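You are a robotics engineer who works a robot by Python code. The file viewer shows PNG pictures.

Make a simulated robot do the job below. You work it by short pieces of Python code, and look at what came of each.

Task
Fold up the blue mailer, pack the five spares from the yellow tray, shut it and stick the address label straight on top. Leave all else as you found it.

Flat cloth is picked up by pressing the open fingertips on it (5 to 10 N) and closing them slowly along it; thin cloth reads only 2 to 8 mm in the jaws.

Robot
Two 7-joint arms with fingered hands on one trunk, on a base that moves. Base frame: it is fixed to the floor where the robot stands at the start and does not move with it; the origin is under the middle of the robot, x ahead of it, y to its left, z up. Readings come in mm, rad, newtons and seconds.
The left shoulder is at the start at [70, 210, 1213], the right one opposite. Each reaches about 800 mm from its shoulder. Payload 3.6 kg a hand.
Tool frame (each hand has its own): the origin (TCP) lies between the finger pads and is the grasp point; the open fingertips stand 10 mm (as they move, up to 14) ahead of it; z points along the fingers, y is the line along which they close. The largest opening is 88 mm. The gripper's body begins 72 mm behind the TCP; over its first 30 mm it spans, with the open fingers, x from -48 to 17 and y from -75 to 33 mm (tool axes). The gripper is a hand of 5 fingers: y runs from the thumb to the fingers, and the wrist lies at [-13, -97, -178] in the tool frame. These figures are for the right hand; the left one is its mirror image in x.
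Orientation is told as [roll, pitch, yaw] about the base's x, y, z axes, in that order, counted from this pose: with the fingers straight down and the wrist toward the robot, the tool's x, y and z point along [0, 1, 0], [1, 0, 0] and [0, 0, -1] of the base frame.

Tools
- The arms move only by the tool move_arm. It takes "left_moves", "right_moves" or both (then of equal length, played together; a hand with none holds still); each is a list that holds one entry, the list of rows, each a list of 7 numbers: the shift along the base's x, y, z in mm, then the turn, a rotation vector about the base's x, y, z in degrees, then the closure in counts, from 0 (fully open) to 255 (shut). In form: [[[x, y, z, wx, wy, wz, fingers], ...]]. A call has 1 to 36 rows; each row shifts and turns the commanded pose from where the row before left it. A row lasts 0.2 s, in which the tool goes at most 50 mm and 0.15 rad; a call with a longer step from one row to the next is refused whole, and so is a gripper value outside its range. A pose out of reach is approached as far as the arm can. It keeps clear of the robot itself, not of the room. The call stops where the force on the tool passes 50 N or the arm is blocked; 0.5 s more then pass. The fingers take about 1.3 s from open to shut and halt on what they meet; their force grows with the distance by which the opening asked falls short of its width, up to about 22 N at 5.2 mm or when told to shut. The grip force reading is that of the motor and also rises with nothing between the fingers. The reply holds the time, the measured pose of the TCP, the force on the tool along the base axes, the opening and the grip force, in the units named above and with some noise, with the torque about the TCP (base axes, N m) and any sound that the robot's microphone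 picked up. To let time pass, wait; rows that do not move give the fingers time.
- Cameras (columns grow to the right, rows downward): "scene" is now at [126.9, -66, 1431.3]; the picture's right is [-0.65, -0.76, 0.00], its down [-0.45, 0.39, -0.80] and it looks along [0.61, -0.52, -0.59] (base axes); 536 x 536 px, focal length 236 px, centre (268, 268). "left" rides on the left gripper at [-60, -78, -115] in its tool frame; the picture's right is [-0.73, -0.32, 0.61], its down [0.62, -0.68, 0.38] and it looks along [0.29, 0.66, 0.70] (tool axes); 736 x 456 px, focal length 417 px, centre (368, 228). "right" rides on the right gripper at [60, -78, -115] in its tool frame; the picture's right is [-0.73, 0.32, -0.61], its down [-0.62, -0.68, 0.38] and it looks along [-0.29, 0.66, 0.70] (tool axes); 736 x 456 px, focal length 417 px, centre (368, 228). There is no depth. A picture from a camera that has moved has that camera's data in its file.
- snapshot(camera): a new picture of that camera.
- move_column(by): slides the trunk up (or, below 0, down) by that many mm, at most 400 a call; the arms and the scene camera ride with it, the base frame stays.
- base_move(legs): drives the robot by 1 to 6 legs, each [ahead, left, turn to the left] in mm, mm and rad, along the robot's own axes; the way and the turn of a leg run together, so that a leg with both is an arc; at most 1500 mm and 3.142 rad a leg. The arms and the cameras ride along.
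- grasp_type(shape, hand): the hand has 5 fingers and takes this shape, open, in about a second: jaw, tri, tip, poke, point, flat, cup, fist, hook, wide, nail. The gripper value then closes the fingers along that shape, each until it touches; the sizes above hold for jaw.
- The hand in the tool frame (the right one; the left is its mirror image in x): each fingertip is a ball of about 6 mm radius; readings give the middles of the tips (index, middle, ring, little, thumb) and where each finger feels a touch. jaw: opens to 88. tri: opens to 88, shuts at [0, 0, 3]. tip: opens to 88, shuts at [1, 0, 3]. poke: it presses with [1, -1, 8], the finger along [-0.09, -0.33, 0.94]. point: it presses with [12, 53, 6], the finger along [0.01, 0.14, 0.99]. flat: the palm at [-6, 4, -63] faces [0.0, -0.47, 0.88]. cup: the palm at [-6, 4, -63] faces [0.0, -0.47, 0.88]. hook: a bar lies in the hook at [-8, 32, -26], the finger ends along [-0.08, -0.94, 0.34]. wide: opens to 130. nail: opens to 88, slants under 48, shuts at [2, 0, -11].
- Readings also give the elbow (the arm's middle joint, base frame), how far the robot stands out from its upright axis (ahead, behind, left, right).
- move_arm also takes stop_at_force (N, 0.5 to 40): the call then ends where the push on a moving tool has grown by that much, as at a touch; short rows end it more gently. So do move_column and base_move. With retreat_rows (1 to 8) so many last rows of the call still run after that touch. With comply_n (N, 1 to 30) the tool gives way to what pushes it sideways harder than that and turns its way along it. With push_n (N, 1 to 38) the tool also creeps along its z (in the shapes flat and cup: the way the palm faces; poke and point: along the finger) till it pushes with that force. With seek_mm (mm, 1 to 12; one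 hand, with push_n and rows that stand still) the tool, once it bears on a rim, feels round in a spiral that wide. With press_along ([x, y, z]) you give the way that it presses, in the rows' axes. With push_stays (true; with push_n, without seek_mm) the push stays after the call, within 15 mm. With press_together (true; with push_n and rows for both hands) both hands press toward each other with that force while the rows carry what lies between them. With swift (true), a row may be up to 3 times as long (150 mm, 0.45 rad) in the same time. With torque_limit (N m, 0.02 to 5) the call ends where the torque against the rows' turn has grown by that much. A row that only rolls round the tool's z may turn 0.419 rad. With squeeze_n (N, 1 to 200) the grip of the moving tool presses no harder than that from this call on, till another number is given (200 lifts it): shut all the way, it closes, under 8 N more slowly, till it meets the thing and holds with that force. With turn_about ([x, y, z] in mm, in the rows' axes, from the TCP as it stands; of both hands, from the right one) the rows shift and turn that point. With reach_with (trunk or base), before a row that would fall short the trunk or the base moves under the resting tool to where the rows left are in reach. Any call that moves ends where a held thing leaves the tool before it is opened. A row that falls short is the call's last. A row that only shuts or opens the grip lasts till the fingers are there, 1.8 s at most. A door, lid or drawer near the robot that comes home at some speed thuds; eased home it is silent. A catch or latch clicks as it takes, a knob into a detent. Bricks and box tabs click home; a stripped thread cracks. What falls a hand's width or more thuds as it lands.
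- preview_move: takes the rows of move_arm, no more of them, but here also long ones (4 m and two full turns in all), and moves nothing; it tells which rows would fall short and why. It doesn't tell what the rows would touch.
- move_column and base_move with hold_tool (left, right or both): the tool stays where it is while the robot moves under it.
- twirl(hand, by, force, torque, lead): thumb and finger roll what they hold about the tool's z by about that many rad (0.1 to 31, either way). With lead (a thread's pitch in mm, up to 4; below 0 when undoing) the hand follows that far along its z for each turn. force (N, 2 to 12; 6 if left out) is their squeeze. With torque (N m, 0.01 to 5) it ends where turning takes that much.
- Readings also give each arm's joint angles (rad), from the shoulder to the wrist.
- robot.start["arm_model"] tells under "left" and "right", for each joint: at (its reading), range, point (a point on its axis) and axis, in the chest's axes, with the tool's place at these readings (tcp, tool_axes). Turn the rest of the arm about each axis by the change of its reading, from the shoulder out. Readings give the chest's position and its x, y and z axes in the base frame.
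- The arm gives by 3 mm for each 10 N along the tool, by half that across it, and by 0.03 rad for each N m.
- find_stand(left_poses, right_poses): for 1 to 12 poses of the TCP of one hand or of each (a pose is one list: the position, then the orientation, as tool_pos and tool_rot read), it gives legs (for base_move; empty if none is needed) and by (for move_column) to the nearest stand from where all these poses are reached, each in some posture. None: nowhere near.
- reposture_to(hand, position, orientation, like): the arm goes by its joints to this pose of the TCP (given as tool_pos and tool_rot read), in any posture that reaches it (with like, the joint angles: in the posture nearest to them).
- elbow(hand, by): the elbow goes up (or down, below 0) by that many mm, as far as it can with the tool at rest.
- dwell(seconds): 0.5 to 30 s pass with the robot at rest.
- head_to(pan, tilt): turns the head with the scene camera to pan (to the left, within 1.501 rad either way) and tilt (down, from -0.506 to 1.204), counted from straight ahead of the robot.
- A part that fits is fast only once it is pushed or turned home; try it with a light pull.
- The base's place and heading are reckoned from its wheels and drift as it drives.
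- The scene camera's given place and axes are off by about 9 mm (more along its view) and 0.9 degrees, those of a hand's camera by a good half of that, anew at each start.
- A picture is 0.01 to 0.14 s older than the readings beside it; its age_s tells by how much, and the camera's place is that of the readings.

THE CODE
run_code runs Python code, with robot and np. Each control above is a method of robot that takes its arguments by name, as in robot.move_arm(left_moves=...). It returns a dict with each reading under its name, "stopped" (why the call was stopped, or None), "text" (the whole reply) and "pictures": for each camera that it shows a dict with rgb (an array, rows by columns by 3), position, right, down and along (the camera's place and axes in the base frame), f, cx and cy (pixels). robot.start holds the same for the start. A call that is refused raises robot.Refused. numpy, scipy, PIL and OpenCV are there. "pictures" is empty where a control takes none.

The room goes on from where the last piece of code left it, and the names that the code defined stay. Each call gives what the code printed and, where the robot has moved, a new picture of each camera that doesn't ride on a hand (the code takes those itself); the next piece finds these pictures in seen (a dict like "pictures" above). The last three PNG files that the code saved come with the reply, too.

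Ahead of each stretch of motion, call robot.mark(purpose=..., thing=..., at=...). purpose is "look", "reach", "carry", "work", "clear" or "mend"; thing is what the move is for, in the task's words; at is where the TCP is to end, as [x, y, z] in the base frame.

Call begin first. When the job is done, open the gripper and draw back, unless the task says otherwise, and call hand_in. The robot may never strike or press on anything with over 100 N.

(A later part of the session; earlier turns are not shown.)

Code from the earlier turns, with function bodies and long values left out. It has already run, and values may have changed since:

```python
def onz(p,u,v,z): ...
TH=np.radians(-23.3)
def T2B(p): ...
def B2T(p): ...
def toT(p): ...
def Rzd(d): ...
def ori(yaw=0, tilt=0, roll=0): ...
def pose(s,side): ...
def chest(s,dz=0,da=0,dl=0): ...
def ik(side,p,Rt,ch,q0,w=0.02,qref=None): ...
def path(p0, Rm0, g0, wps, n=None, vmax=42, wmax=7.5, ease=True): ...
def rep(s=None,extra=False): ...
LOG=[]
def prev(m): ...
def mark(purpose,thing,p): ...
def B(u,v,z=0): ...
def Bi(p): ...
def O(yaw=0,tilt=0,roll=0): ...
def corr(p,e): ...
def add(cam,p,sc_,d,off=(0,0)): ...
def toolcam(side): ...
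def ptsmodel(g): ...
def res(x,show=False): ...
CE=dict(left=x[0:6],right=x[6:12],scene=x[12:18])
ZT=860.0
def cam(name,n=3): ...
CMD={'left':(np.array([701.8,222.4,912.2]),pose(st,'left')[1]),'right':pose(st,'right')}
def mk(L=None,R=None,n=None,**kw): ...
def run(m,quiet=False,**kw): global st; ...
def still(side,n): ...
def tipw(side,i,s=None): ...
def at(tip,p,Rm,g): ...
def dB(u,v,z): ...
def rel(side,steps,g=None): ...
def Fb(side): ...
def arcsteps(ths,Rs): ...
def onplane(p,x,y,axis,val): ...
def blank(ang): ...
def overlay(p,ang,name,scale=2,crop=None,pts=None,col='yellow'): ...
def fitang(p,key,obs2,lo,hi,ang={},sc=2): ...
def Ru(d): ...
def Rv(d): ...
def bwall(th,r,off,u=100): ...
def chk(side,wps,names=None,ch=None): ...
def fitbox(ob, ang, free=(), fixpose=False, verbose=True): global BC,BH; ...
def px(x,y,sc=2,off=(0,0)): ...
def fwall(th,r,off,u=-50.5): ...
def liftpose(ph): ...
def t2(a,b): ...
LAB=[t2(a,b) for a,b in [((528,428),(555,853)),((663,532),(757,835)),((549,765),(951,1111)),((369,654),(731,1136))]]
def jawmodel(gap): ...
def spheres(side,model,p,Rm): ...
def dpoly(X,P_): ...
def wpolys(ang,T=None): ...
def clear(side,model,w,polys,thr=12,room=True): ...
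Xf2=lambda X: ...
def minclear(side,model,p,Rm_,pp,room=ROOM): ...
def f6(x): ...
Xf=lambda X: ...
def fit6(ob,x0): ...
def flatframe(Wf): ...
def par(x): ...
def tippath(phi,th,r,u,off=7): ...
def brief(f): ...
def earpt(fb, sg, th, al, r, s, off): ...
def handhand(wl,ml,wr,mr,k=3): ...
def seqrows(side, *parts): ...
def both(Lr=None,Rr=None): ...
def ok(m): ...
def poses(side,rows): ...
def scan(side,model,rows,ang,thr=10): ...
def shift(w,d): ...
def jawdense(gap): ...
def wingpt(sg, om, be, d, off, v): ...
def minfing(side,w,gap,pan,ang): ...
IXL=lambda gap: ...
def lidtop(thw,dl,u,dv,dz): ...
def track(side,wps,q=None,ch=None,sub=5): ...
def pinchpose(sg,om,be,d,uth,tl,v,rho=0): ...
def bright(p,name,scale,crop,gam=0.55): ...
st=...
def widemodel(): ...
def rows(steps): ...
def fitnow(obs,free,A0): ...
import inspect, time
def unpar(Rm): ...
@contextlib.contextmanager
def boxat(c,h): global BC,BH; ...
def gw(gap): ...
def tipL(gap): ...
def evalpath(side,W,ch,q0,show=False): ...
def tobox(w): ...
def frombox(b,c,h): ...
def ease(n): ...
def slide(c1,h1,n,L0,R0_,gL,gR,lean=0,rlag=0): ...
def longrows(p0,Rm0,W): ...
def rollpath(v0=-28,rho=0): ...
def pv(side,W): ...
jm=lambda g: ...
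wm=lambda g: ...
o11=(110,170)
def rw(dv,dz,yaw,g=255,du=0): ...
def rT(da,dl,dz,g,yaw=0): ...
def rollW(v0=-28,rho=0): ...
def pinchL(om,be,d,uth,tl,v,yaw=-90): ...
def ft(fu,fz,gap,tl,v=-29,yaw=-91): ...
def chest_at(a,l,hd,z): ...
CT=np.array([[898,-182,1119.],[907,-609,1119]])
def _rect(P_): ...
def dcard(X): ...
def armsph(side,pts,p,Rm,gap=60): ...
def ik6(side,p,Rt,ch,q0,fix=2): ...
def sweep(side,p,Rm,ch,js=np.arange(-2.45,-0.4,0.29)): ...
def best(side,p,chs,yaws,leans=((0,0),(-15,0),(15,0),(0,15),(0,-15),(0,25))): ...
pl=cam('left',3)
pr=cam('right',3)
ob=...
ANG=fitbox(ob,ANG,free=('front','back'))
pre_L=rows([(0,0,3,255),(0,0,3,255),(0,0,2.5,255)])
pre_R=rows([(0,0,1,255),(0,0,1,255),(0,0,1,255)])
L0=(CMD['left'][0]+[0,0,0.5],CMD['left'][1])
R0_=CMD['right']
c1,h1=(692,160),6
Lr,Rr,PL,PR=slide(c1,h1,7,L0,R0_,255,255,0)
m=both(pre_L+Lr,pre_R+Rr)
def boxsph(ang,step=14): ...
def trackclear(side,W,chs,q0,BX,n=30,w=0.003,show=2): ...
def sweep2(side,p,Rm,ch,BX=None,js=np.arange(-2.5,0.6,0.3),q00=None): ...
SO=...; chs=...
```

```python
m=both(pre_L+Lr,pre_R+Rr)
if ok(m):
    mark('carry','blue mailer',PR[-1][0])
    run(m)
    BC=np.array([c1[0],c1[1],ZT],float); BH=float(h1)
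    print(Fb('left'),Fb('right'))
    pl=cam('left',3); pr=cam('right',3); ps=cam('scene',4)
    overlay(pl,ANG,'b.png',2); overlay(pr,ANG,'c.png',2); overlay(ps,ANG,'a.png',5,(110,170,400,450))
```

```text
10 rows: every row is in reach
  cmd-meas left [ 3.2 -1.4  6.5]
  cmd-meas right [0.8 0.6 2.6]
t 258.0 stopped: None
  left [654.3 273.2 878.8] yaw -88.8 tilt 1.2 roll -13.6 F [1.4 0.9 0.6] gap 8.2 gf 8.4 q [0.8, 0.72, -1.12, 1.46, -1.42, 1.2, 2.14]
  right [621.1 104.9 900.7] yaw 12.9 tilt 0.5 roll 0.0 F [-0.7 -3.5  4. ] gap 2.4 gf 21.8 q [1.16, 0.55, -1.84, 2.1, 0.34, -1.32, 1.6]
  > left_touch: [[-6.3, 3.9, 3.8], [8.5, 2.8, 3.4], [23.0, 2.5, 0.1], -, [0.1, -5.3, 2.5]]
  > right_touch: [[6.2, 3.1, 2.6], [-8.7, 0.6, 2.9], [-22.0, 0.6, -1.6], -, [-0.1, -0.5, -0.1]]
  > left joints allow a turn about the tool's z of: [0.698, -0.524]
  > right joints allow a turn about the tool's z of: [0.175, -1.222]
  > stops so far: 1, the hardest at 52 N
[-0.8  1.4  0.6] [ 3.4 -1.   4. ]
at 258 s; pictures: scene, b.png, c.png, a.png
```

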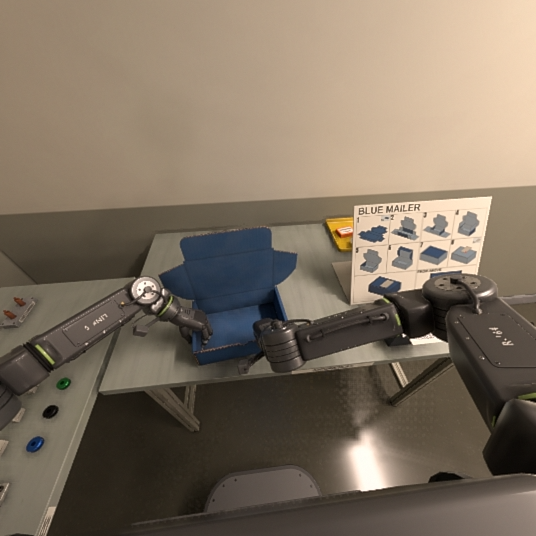

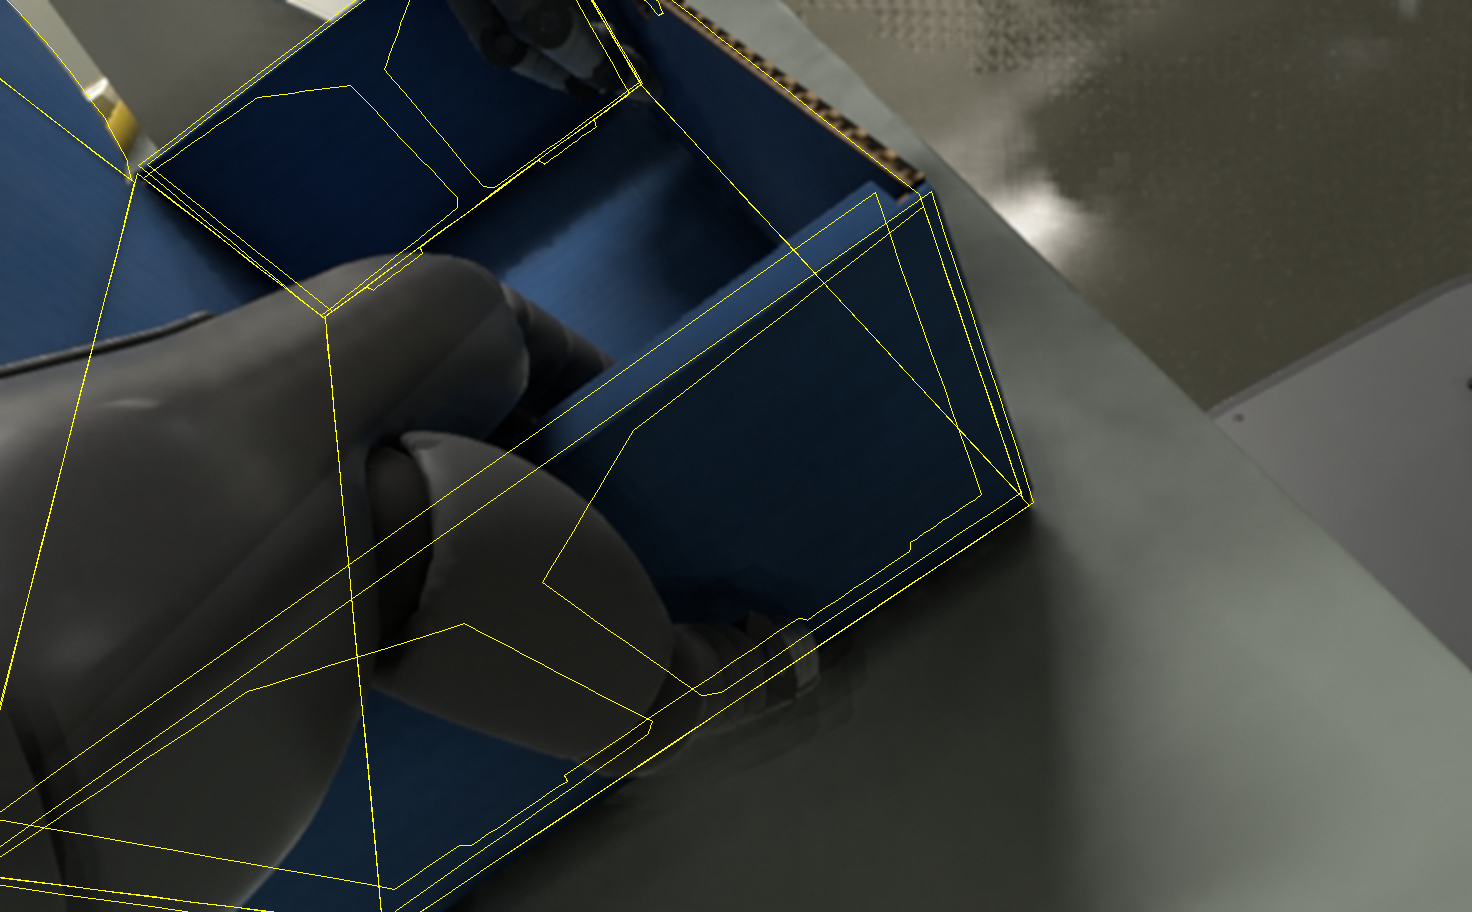

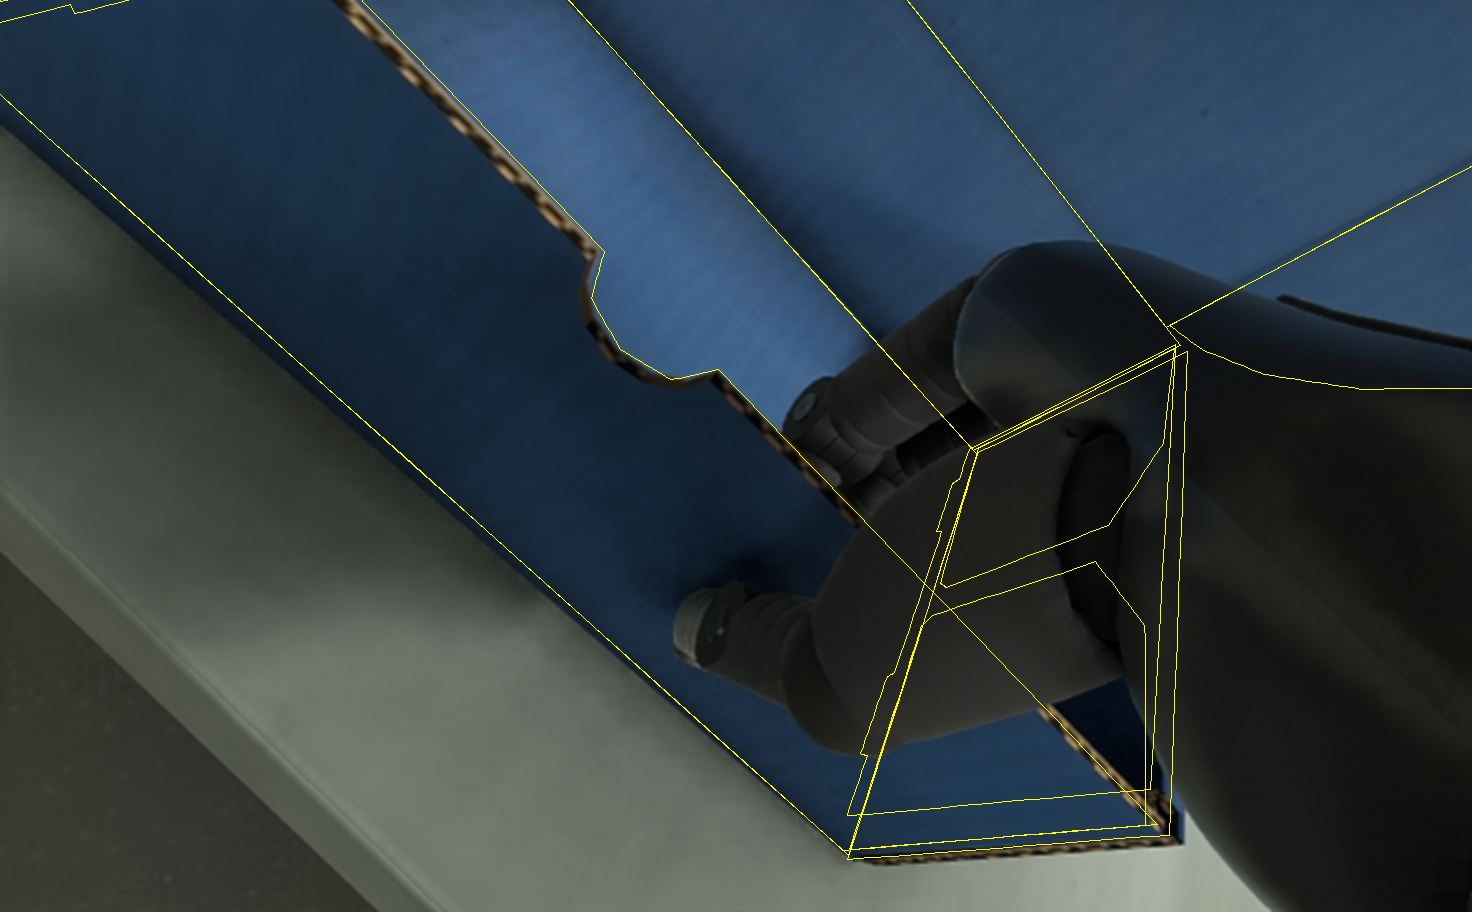

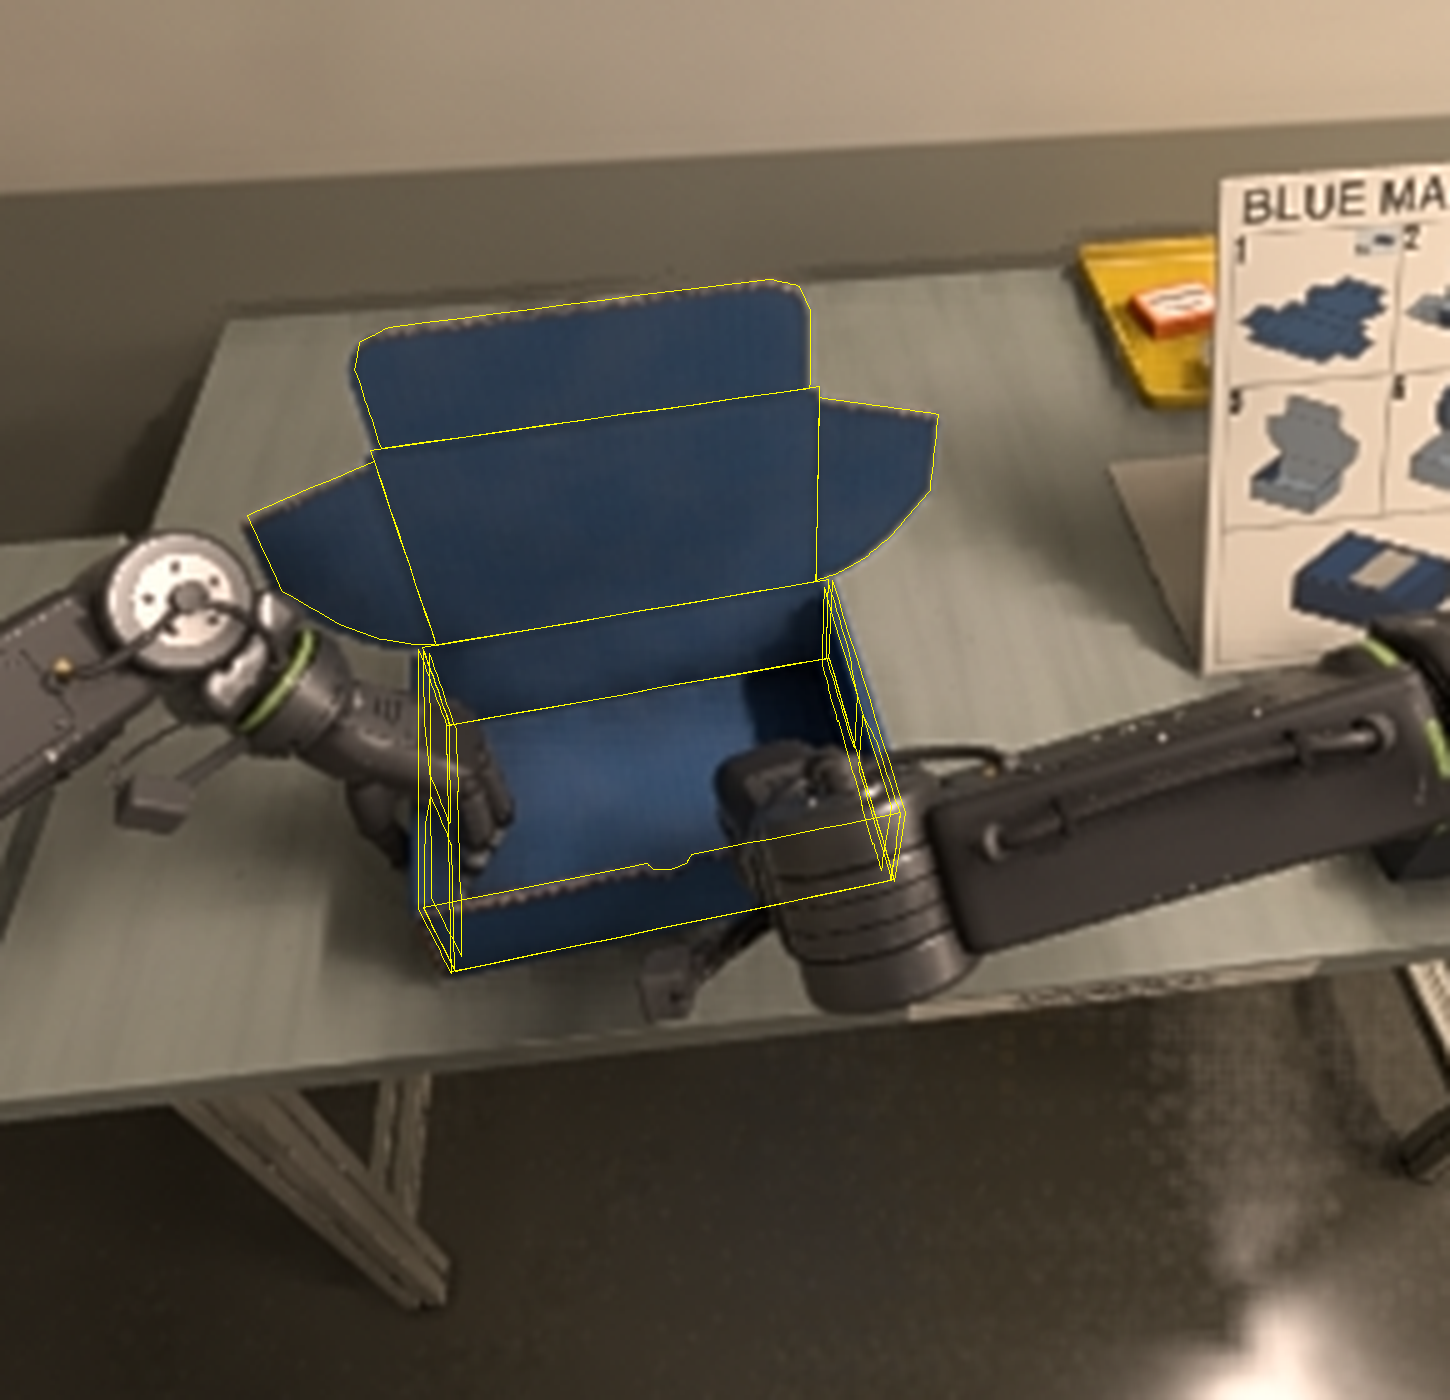

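```python
for s_ in ('left','right'): CMD[s_]=pose(st,s_)
bL=Bi(CMD['left'][0]); bR=Bi(CMD['right'][0]); print(bL,bR)
SO=(500,-190,35,1402); cur=chest(st)[0]; dzc=SO[3]-cur[2]
def fromSO(p,Rm):
    Rz=Rzd(-SO[2]); return np.r_[cur[:2],0]+Rz@(np.array(p,float)-[SO[0],SO[1],0])-[0,0,dzc], Rz@Rm
pR,RR_=fromSO((1020,-460,1190),ori(15)); pL,RL_=fromSO((470,290,1190),ori(-35)); print(pR,pL)
Lr=seqrows('left',([(CMD['left'][0]+dB(0,0,3),CMD['left'][1],185)],dict(n=2)),([(B(bL[0],bL[1]-3,70),par([-8,-93,0]),170),(B(bL[0]-10,bL[1]-10,118),O(-88,0),170),(pL,RL_,170)],dict(vmax=40)))
Rr=seqrows('right',([(CMD['right'][0]+dB(0,0,3),CMD['right'][1],180)],dict(n=2)),([(B(bR[0],bR[1],100),CMD['right'][1],150),(B(bR[0]+90,bR[1]-25,160),O(8,0),80),(pR,RR_,0)],dict(vmax=42)))
m=both(Lr,Rr); scan('left',wm,m['left_moves'][0],ANG,thr=8); scan('right',jm,m['right_moves'][0],ANG,thr=8); ok(m)
```

```text
[-116.5  -25.7   18.8] [ 47.4 -76.3  40.7]
[ 479.4 -382.1 1061.9] [ 459.   547.7 1061.9]
l 0 [-117.  -26.   20.] [(5, 'tip1', 'inL'), (6, 'th', 'outL'), (6, 'tip2', 'inL'), (7, 'palm', 'outL'), (7, 'tip3', 'inL')]
l 1 [-117.  -26.   22.] [(7, 'wrist', 'dustL')]
r 0 [ 47. -76.  42.] [(6, 'tip1', 'front'), (7, 'th', 'front'), (7, 'tip2', 'front')]
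18 rows: right hand would fall short: row 8, 9, 10, 11, 12, 13, 14, 15, 16, 17, 18 (row 8: joint 4 at its end (1 is at the shoulder); short by 11.0 mm and 0.017 rad; another posture of the arm reaches the last pose; with reach_with the robot looks for a place from which the rows are in reach)
left fingertips at the last pose, as now bent (base frame): [[633.0, 313.0, 1058.0], [648.0, 312.0, 1058.0], [661.0, 314.0, 1061.0], [674.0, 312.0, 1070.0], [638.0, 331.0, 1059.0]]
right fingertips at the last pose, as now bent (base frame): [[297.0, -541.0, 1058.0], [287.0, -550.0, 1058.0], [276.0, -560.0, 1062.0], [268.0, -569.0, 1072.0], [287.0, -537.0, 1060.0]]
at 258 s; pictures: scene
```

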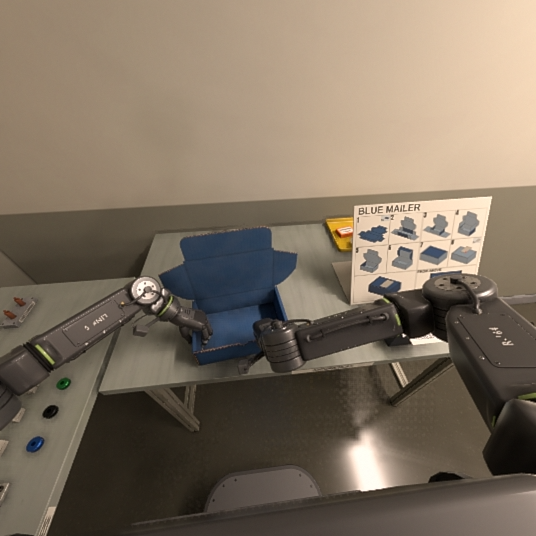

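```python
Rr=seqrows('right',([(CMD['right'][0]+dB(0,0,3),CMD['right'][1],180)],dict(n=2)),([(B(bR[0],bR[1],100),CMD['right'][1],150),(np.array([660,-20,1030.]),ori(15),80),(np.array([640,-220,1060.]),ori(3),20),(pR,RR_,0)],dict(vmax=42)))
m=both(Lr,Rr); scan('right',jm,m['right_moves'][0],ANG,thr=20)
if ok(m):
    mark('clear','blue mailer',pR)
    run(m)
    print(B2T(st['left_elbow']),B2T(st['right_elbow']))
    pl=cam('left',3); pr=cam('right',3); ps=cam('scene',4)
    bright(pl,'b.png',2,(0,0,736,456),0.7); bright(pr,'c.png',2,(0,0,736,456),0.7); overlay(ps,ANG,'a.png',5,(110,170,400,450))
```

```text
r 0 [ 47. -76.  42.] [(6, 'tip1', 'front'), (7, 'th', 'front'), (7, 'tip2', 'front'), (9, 'tip3', 'front'), (10, 'tip4', 'front')]
r 1 [ 47. -76.  44.] [(12, 'tip1', 'front'), (13, 'th', 'front'), (14, 'tip2', 'front'), (15, 'tip3', 'front'), (17, 'dip1', 'front')]
r 2 [ 47. -76.  67.] [(14, 'tip1', 'front'), (15, 'th', 'front'), (16, 'tip2', 'front'), (17, 'tip3', 'front'), (19, 'tip4', 'front')]
20 rows: every row is in reach
  cmd-meas left [ 0.1 -1.   2.1]
  cmd-meas right [ 0.7 -0.8  0.2]
t 262.7 stopped: None
  left [ 458.9  548.7 1059.8] yaw -70.1 tilt -0.2 roll -0.1 F [-0.6  0.7  0.1] gap 43.6 gf 0.1 q [0.88, 2.12, -1.31, 2.14, -0.72, 0.97, 1.57]
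  right [ 478.7 -381.4 1061.7] yaw -20.1 tilt 0.1 roll -0.3 F [ 0.  -0.5 -0.1] gap 86.2 gf 0.1 q [1.85, 2.33, -1.8, 2.26, 1.19, -1.05, 0.35]
  > left joints allow a turn about the tool's z of: [2.967, -1.047]
  > right joints allow a turn about the tool's z of: [3.316, -1.571]
  > stops so far: 1, the hardest at 52 N
[ 176.7  622.  1364.5] [  99.2 -318.3 1216.8]
at 263 s; pictures: scene, b.png, c.png, a.png
```

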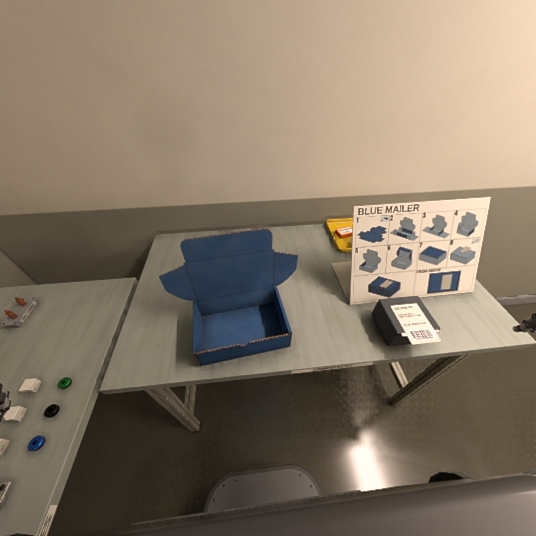

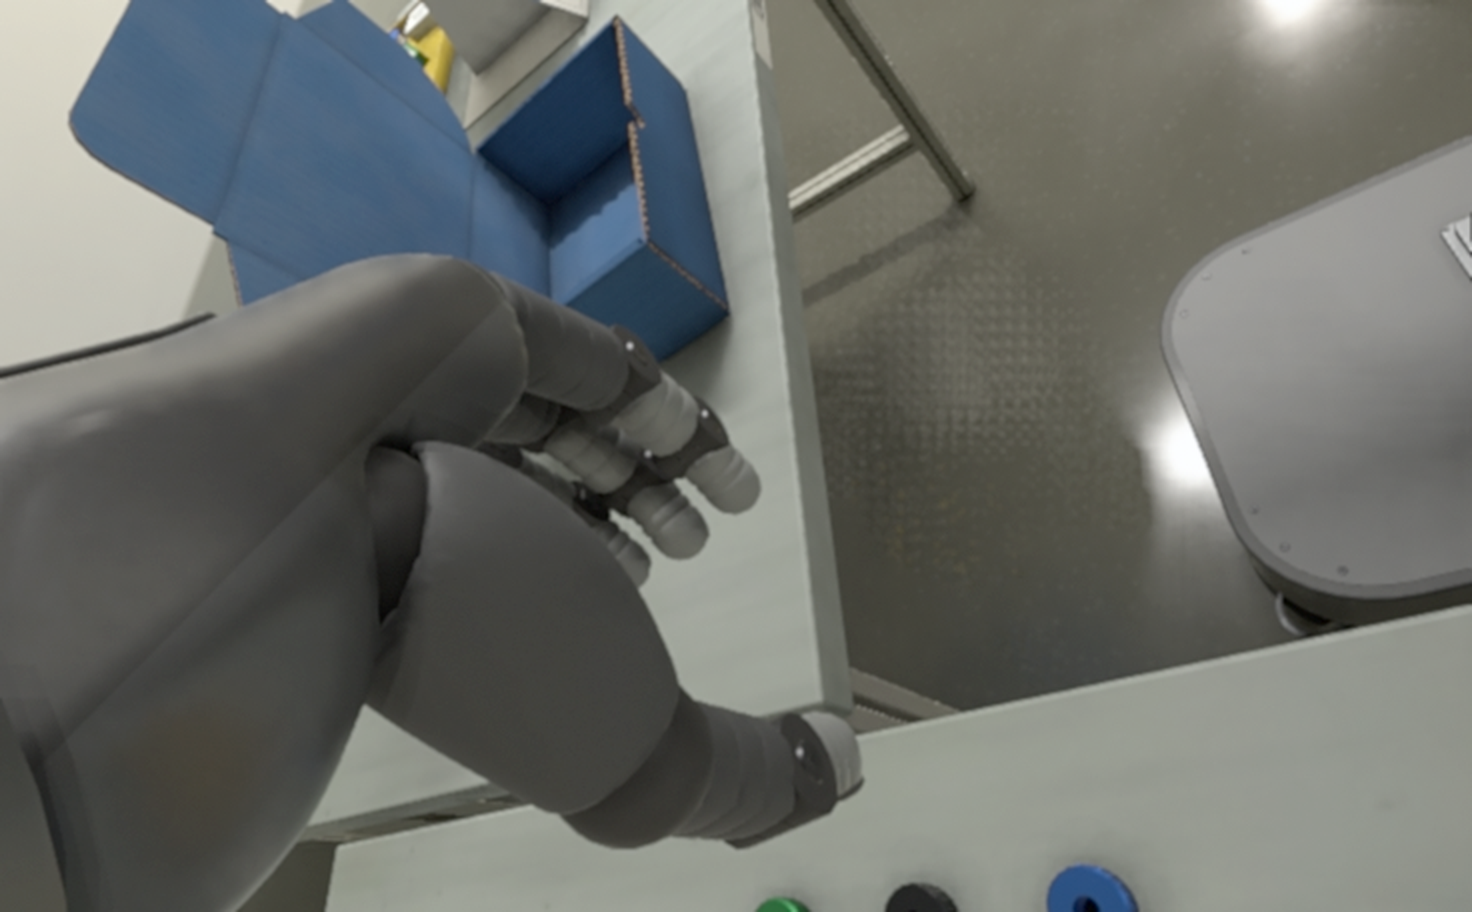

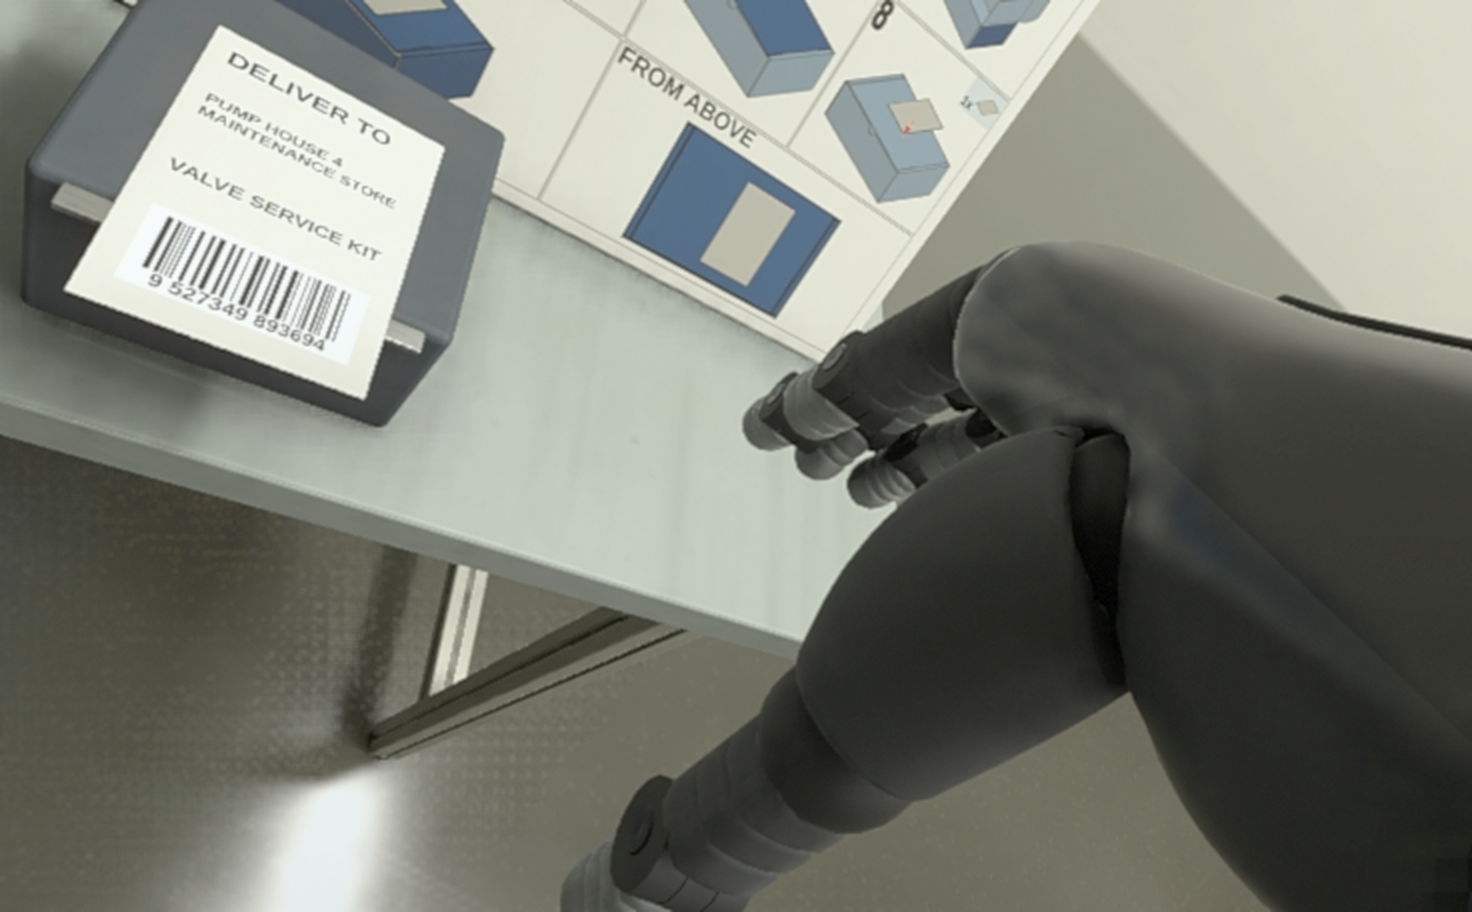

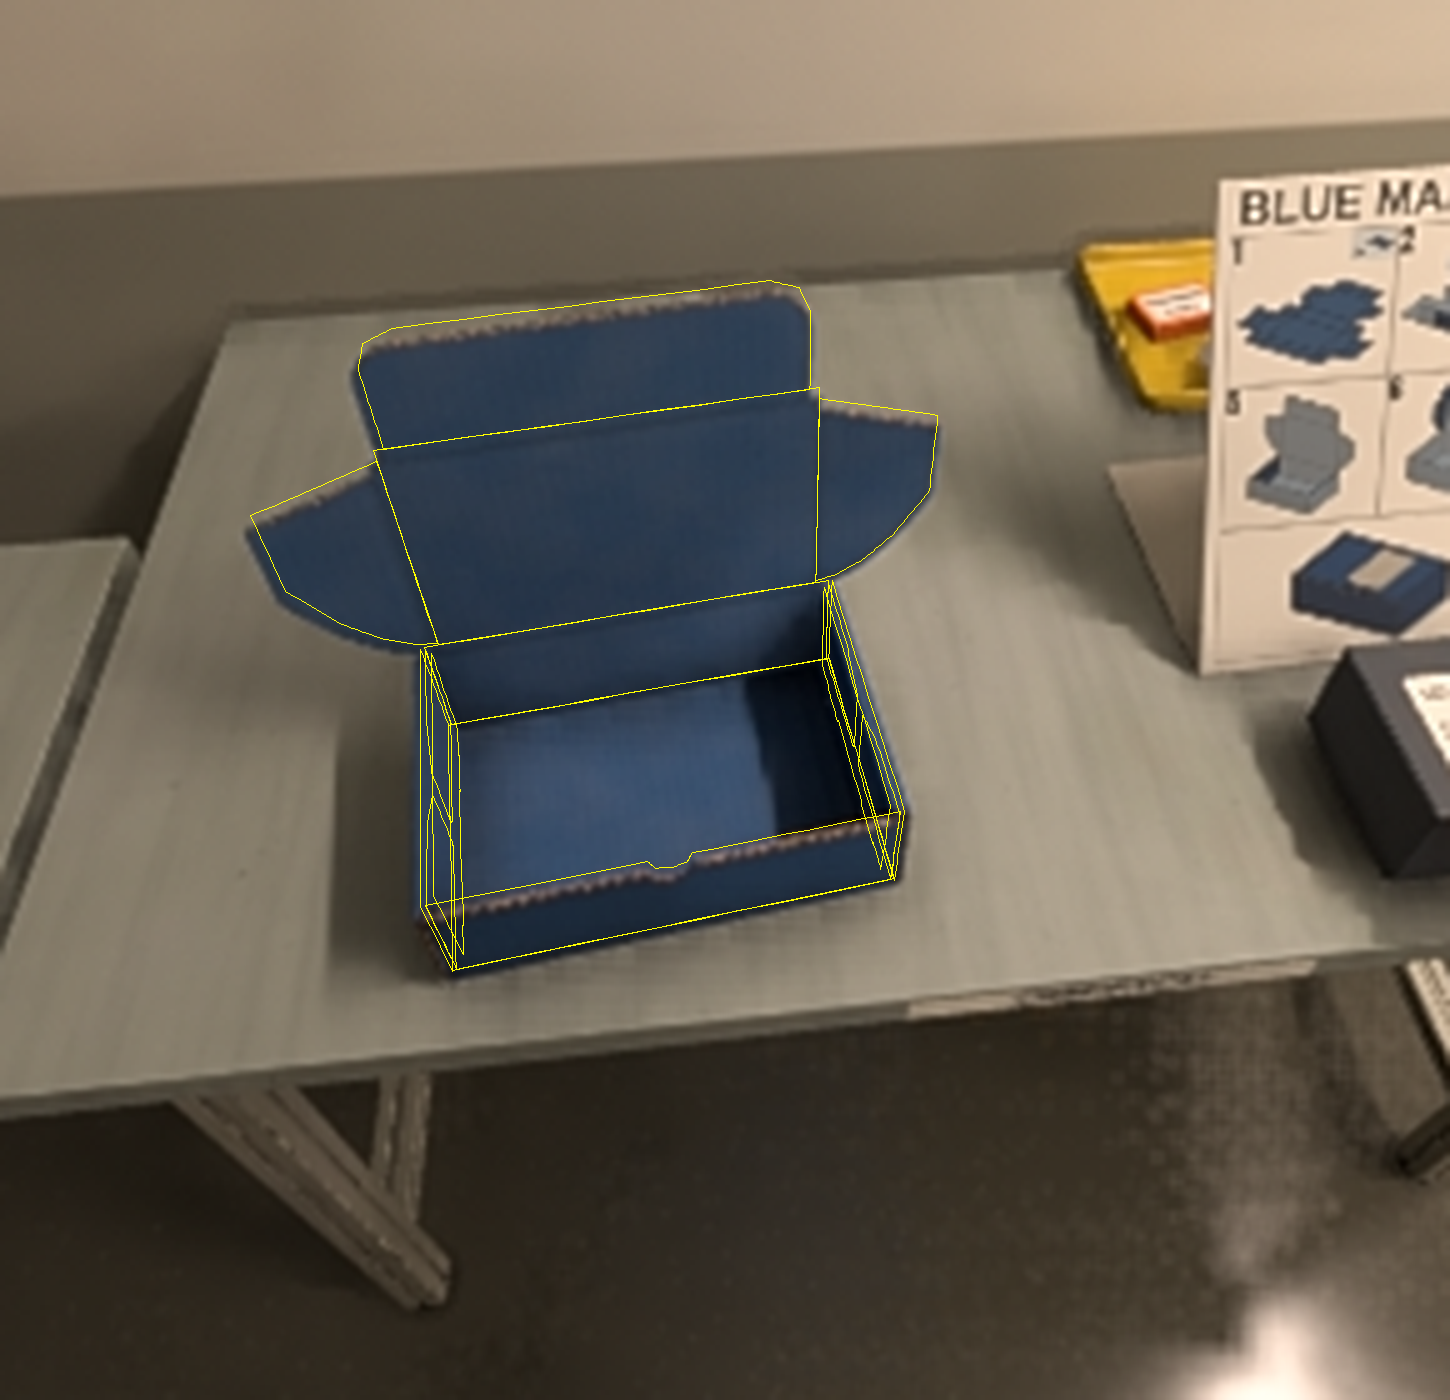

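```python
ps0=ps; pr_label=pr; pl0=pl
for z in (200,250,300): print(z,[np.round(onz(pl,x/2,y/2,z)[:2]-chest(st)[0][:2]).tolist() for x,y in [(1443,232),(1472,275),(1472,210),(1165,345),(1245,535),(1250,228),(1470,140),(1400,590)]])
ob=[(ps,('dustL',5),px(244,535,5,o11)),(ps,('dustR',5),px(941,425,5,o11)),(ps,(-119,-77,0),px(448,980,5,o11)),(ps,(119,-77,0),px(897,885,5,o11)),
    (pl,(-119,-77,0),px(729,314)),(pl,('front',8),px(647,241)),(pl,('front',2),px(617,18)),(pl,(113,75,2),px(550,204)),(pl,('lid',3),px(215,232))]
ANG=fitbox(ob,ANG,free=('front','back'))
print('label',[np.round(onz(pr,x/2,y/2,934),1) for x,y in [(220,26),(445,148),(365,398),(64,290)]],LAB)
print('card',[np.round(onz(ps,*px(x,y,5,o11),z),1) for x,y,z in [(1220,180,1119),(1200,673,860),(1107,467,860)]])
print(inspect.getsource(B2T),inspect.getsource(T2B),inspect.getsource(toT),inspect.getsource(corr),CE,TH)
```

```text
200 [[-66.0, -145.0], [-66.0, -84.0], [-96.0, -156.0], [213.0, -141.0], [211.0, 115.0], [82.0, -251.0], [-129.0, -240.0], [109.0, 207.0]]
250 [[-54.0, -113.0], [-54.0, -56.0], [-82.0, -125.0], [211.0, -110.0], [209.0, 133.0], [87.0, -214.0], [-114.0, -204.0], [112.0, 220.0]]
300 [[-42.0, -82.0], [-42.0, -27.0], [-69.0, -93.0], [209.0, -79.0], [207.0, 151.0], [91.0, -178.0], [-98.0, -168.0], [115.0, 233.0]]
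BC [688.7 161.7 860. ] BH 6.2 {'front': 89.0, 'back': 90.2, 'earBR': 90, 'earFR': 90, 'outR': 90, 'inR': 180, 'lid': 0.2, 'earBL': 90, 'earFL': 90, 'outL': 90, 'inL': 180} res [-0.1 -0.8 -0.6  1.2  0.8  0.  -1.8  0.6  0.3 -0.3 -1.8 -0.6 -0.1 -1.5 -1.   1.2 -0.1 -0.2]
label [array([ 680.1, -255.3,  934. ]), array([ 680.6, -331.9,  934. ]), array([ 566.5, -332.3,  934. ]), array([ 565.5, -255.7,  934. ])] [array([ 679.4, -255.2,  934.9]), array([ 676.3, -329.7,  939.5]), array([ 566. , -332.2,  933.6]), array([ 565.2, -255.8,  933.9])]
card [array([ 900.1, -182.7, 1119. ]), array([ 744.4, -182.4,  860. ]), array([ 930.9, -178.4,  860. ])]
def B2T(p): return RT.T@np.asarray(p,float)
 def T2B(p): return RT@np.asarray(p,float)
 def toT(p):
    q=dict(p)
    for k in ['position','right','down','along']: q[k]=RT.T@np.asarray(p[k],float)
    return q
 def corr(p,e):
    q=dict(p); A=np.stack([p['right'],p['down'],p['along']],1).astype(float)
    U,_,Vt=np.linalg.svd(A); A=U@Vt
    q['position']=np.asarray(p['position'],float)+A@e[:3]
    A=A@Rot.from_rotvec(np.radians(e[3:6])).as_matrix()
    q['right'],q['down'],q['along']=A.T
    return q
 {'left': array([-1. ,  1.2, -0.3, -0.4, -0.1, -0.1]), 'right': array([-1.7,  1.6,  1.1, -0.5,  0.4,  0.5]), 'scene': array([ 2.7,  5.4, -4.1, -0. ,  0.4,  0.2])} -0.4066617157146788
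at 263 s; pictures: none, as the robot has not moved
```

```python
mark('reach','spares in the yellow tray',np.array([1020,-460,1190.]))
st=robot.move_column(by=128); LOG.append(st); rep()
zt=min(tipw('right',i)[2] for i in range(5)); print('lowest right tip',zt,chest(st)[0])
if zt>1175 and not st['stopped']:
    c_,R_=chest(st); h0=np.degrees(np.arctan2(R_[1,0],R_[0,0])); th=np.radians(SO[2]-h0)
    d=Rzd(-h0-np.degrees(th)/2)@(np.array([SO[0],SO[1],0])-[c_[0],c_[1],0])/np.sinc(th/2/np.pi); print(d,th)
    st=robot.base_move(legs=[[float(d[0]),float(d[1]),float(th)]]); LOG.append(st); rep(); print(chest(st))
    st=robot.head_to(pan=-0.55,tilt=0.95); LOG.append(st)
    for s_ in ('left','right'): CMD[s_]=pose(st,s_)
    pl=cam('left',3); pr=cam('right',4); ps=cam('scene',5)
    bright(pl,'b.png',2,(0,0,736,456),0.7); bright(pr,'c.png',2,(0,0,736,456),0.8); overlay(ps,ANG,'a.png',2.7,None,pts=list(CT)+[np.array(x) for x in LAB])
```

```text
t 264.7 stopped: None
  left [ 458.9  547.8 1187.1] yaw -70.1 tilt -0.2 roll -0.2 F [-0.3  0.9 -0.7] gap 43.6 gf 0.0 q [0.9, 2.11, -1.32, 2.13, -0.73, 0.98, 1.58]
  right [ 478.8 -380.7 1188.1] yaw -20.0 tilt -0.2 roll -0.3 F [-0.5 -0.4 -0.4] gap 86.3 gf 0.0 q [1.85, 2.32, -1.81, 2.26, 1.19, -1.05, 0.35]
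  > stops so far: 1, the hardest at 52 N
lowest right tip 1184.096566121667 [ 204.6  136.3 1403.6]
[ 186.7 -406.3    0. ] 0.6119184908154397
t 267.6 stopped: None
  left [ 474.7  295.8 1186.6] yaw -35.2 tilt -0.1 roll -0.1 F [-0.2  0.6 -0.7] gap 43.6 gf 0.1 q [0.9, 2.11, -1.32, 2.14, -0.73, 0.98, 1.58]
  right [1019.4 -455.5 1190.2] yaw 14.6 tilt -0.0 roll -0.3 F [-0.2  0.  -0.7] gap 86.3 gf 0.1 q [1.85, 2.32, -1.81, 2.26, 1.19, -1.05, 0.35]
  > stops so far: 1, the hardest at 52 N
(array([ 500. , -185.3, 1403.3]), array([[ 0.8, -0.6, -0. ],
       [ 0.6,  0.8,  0. ],
       [ 0. , -0. ,  1. ]]))
at 269 s; pictures: scene, b.png, c.png, a.png
```

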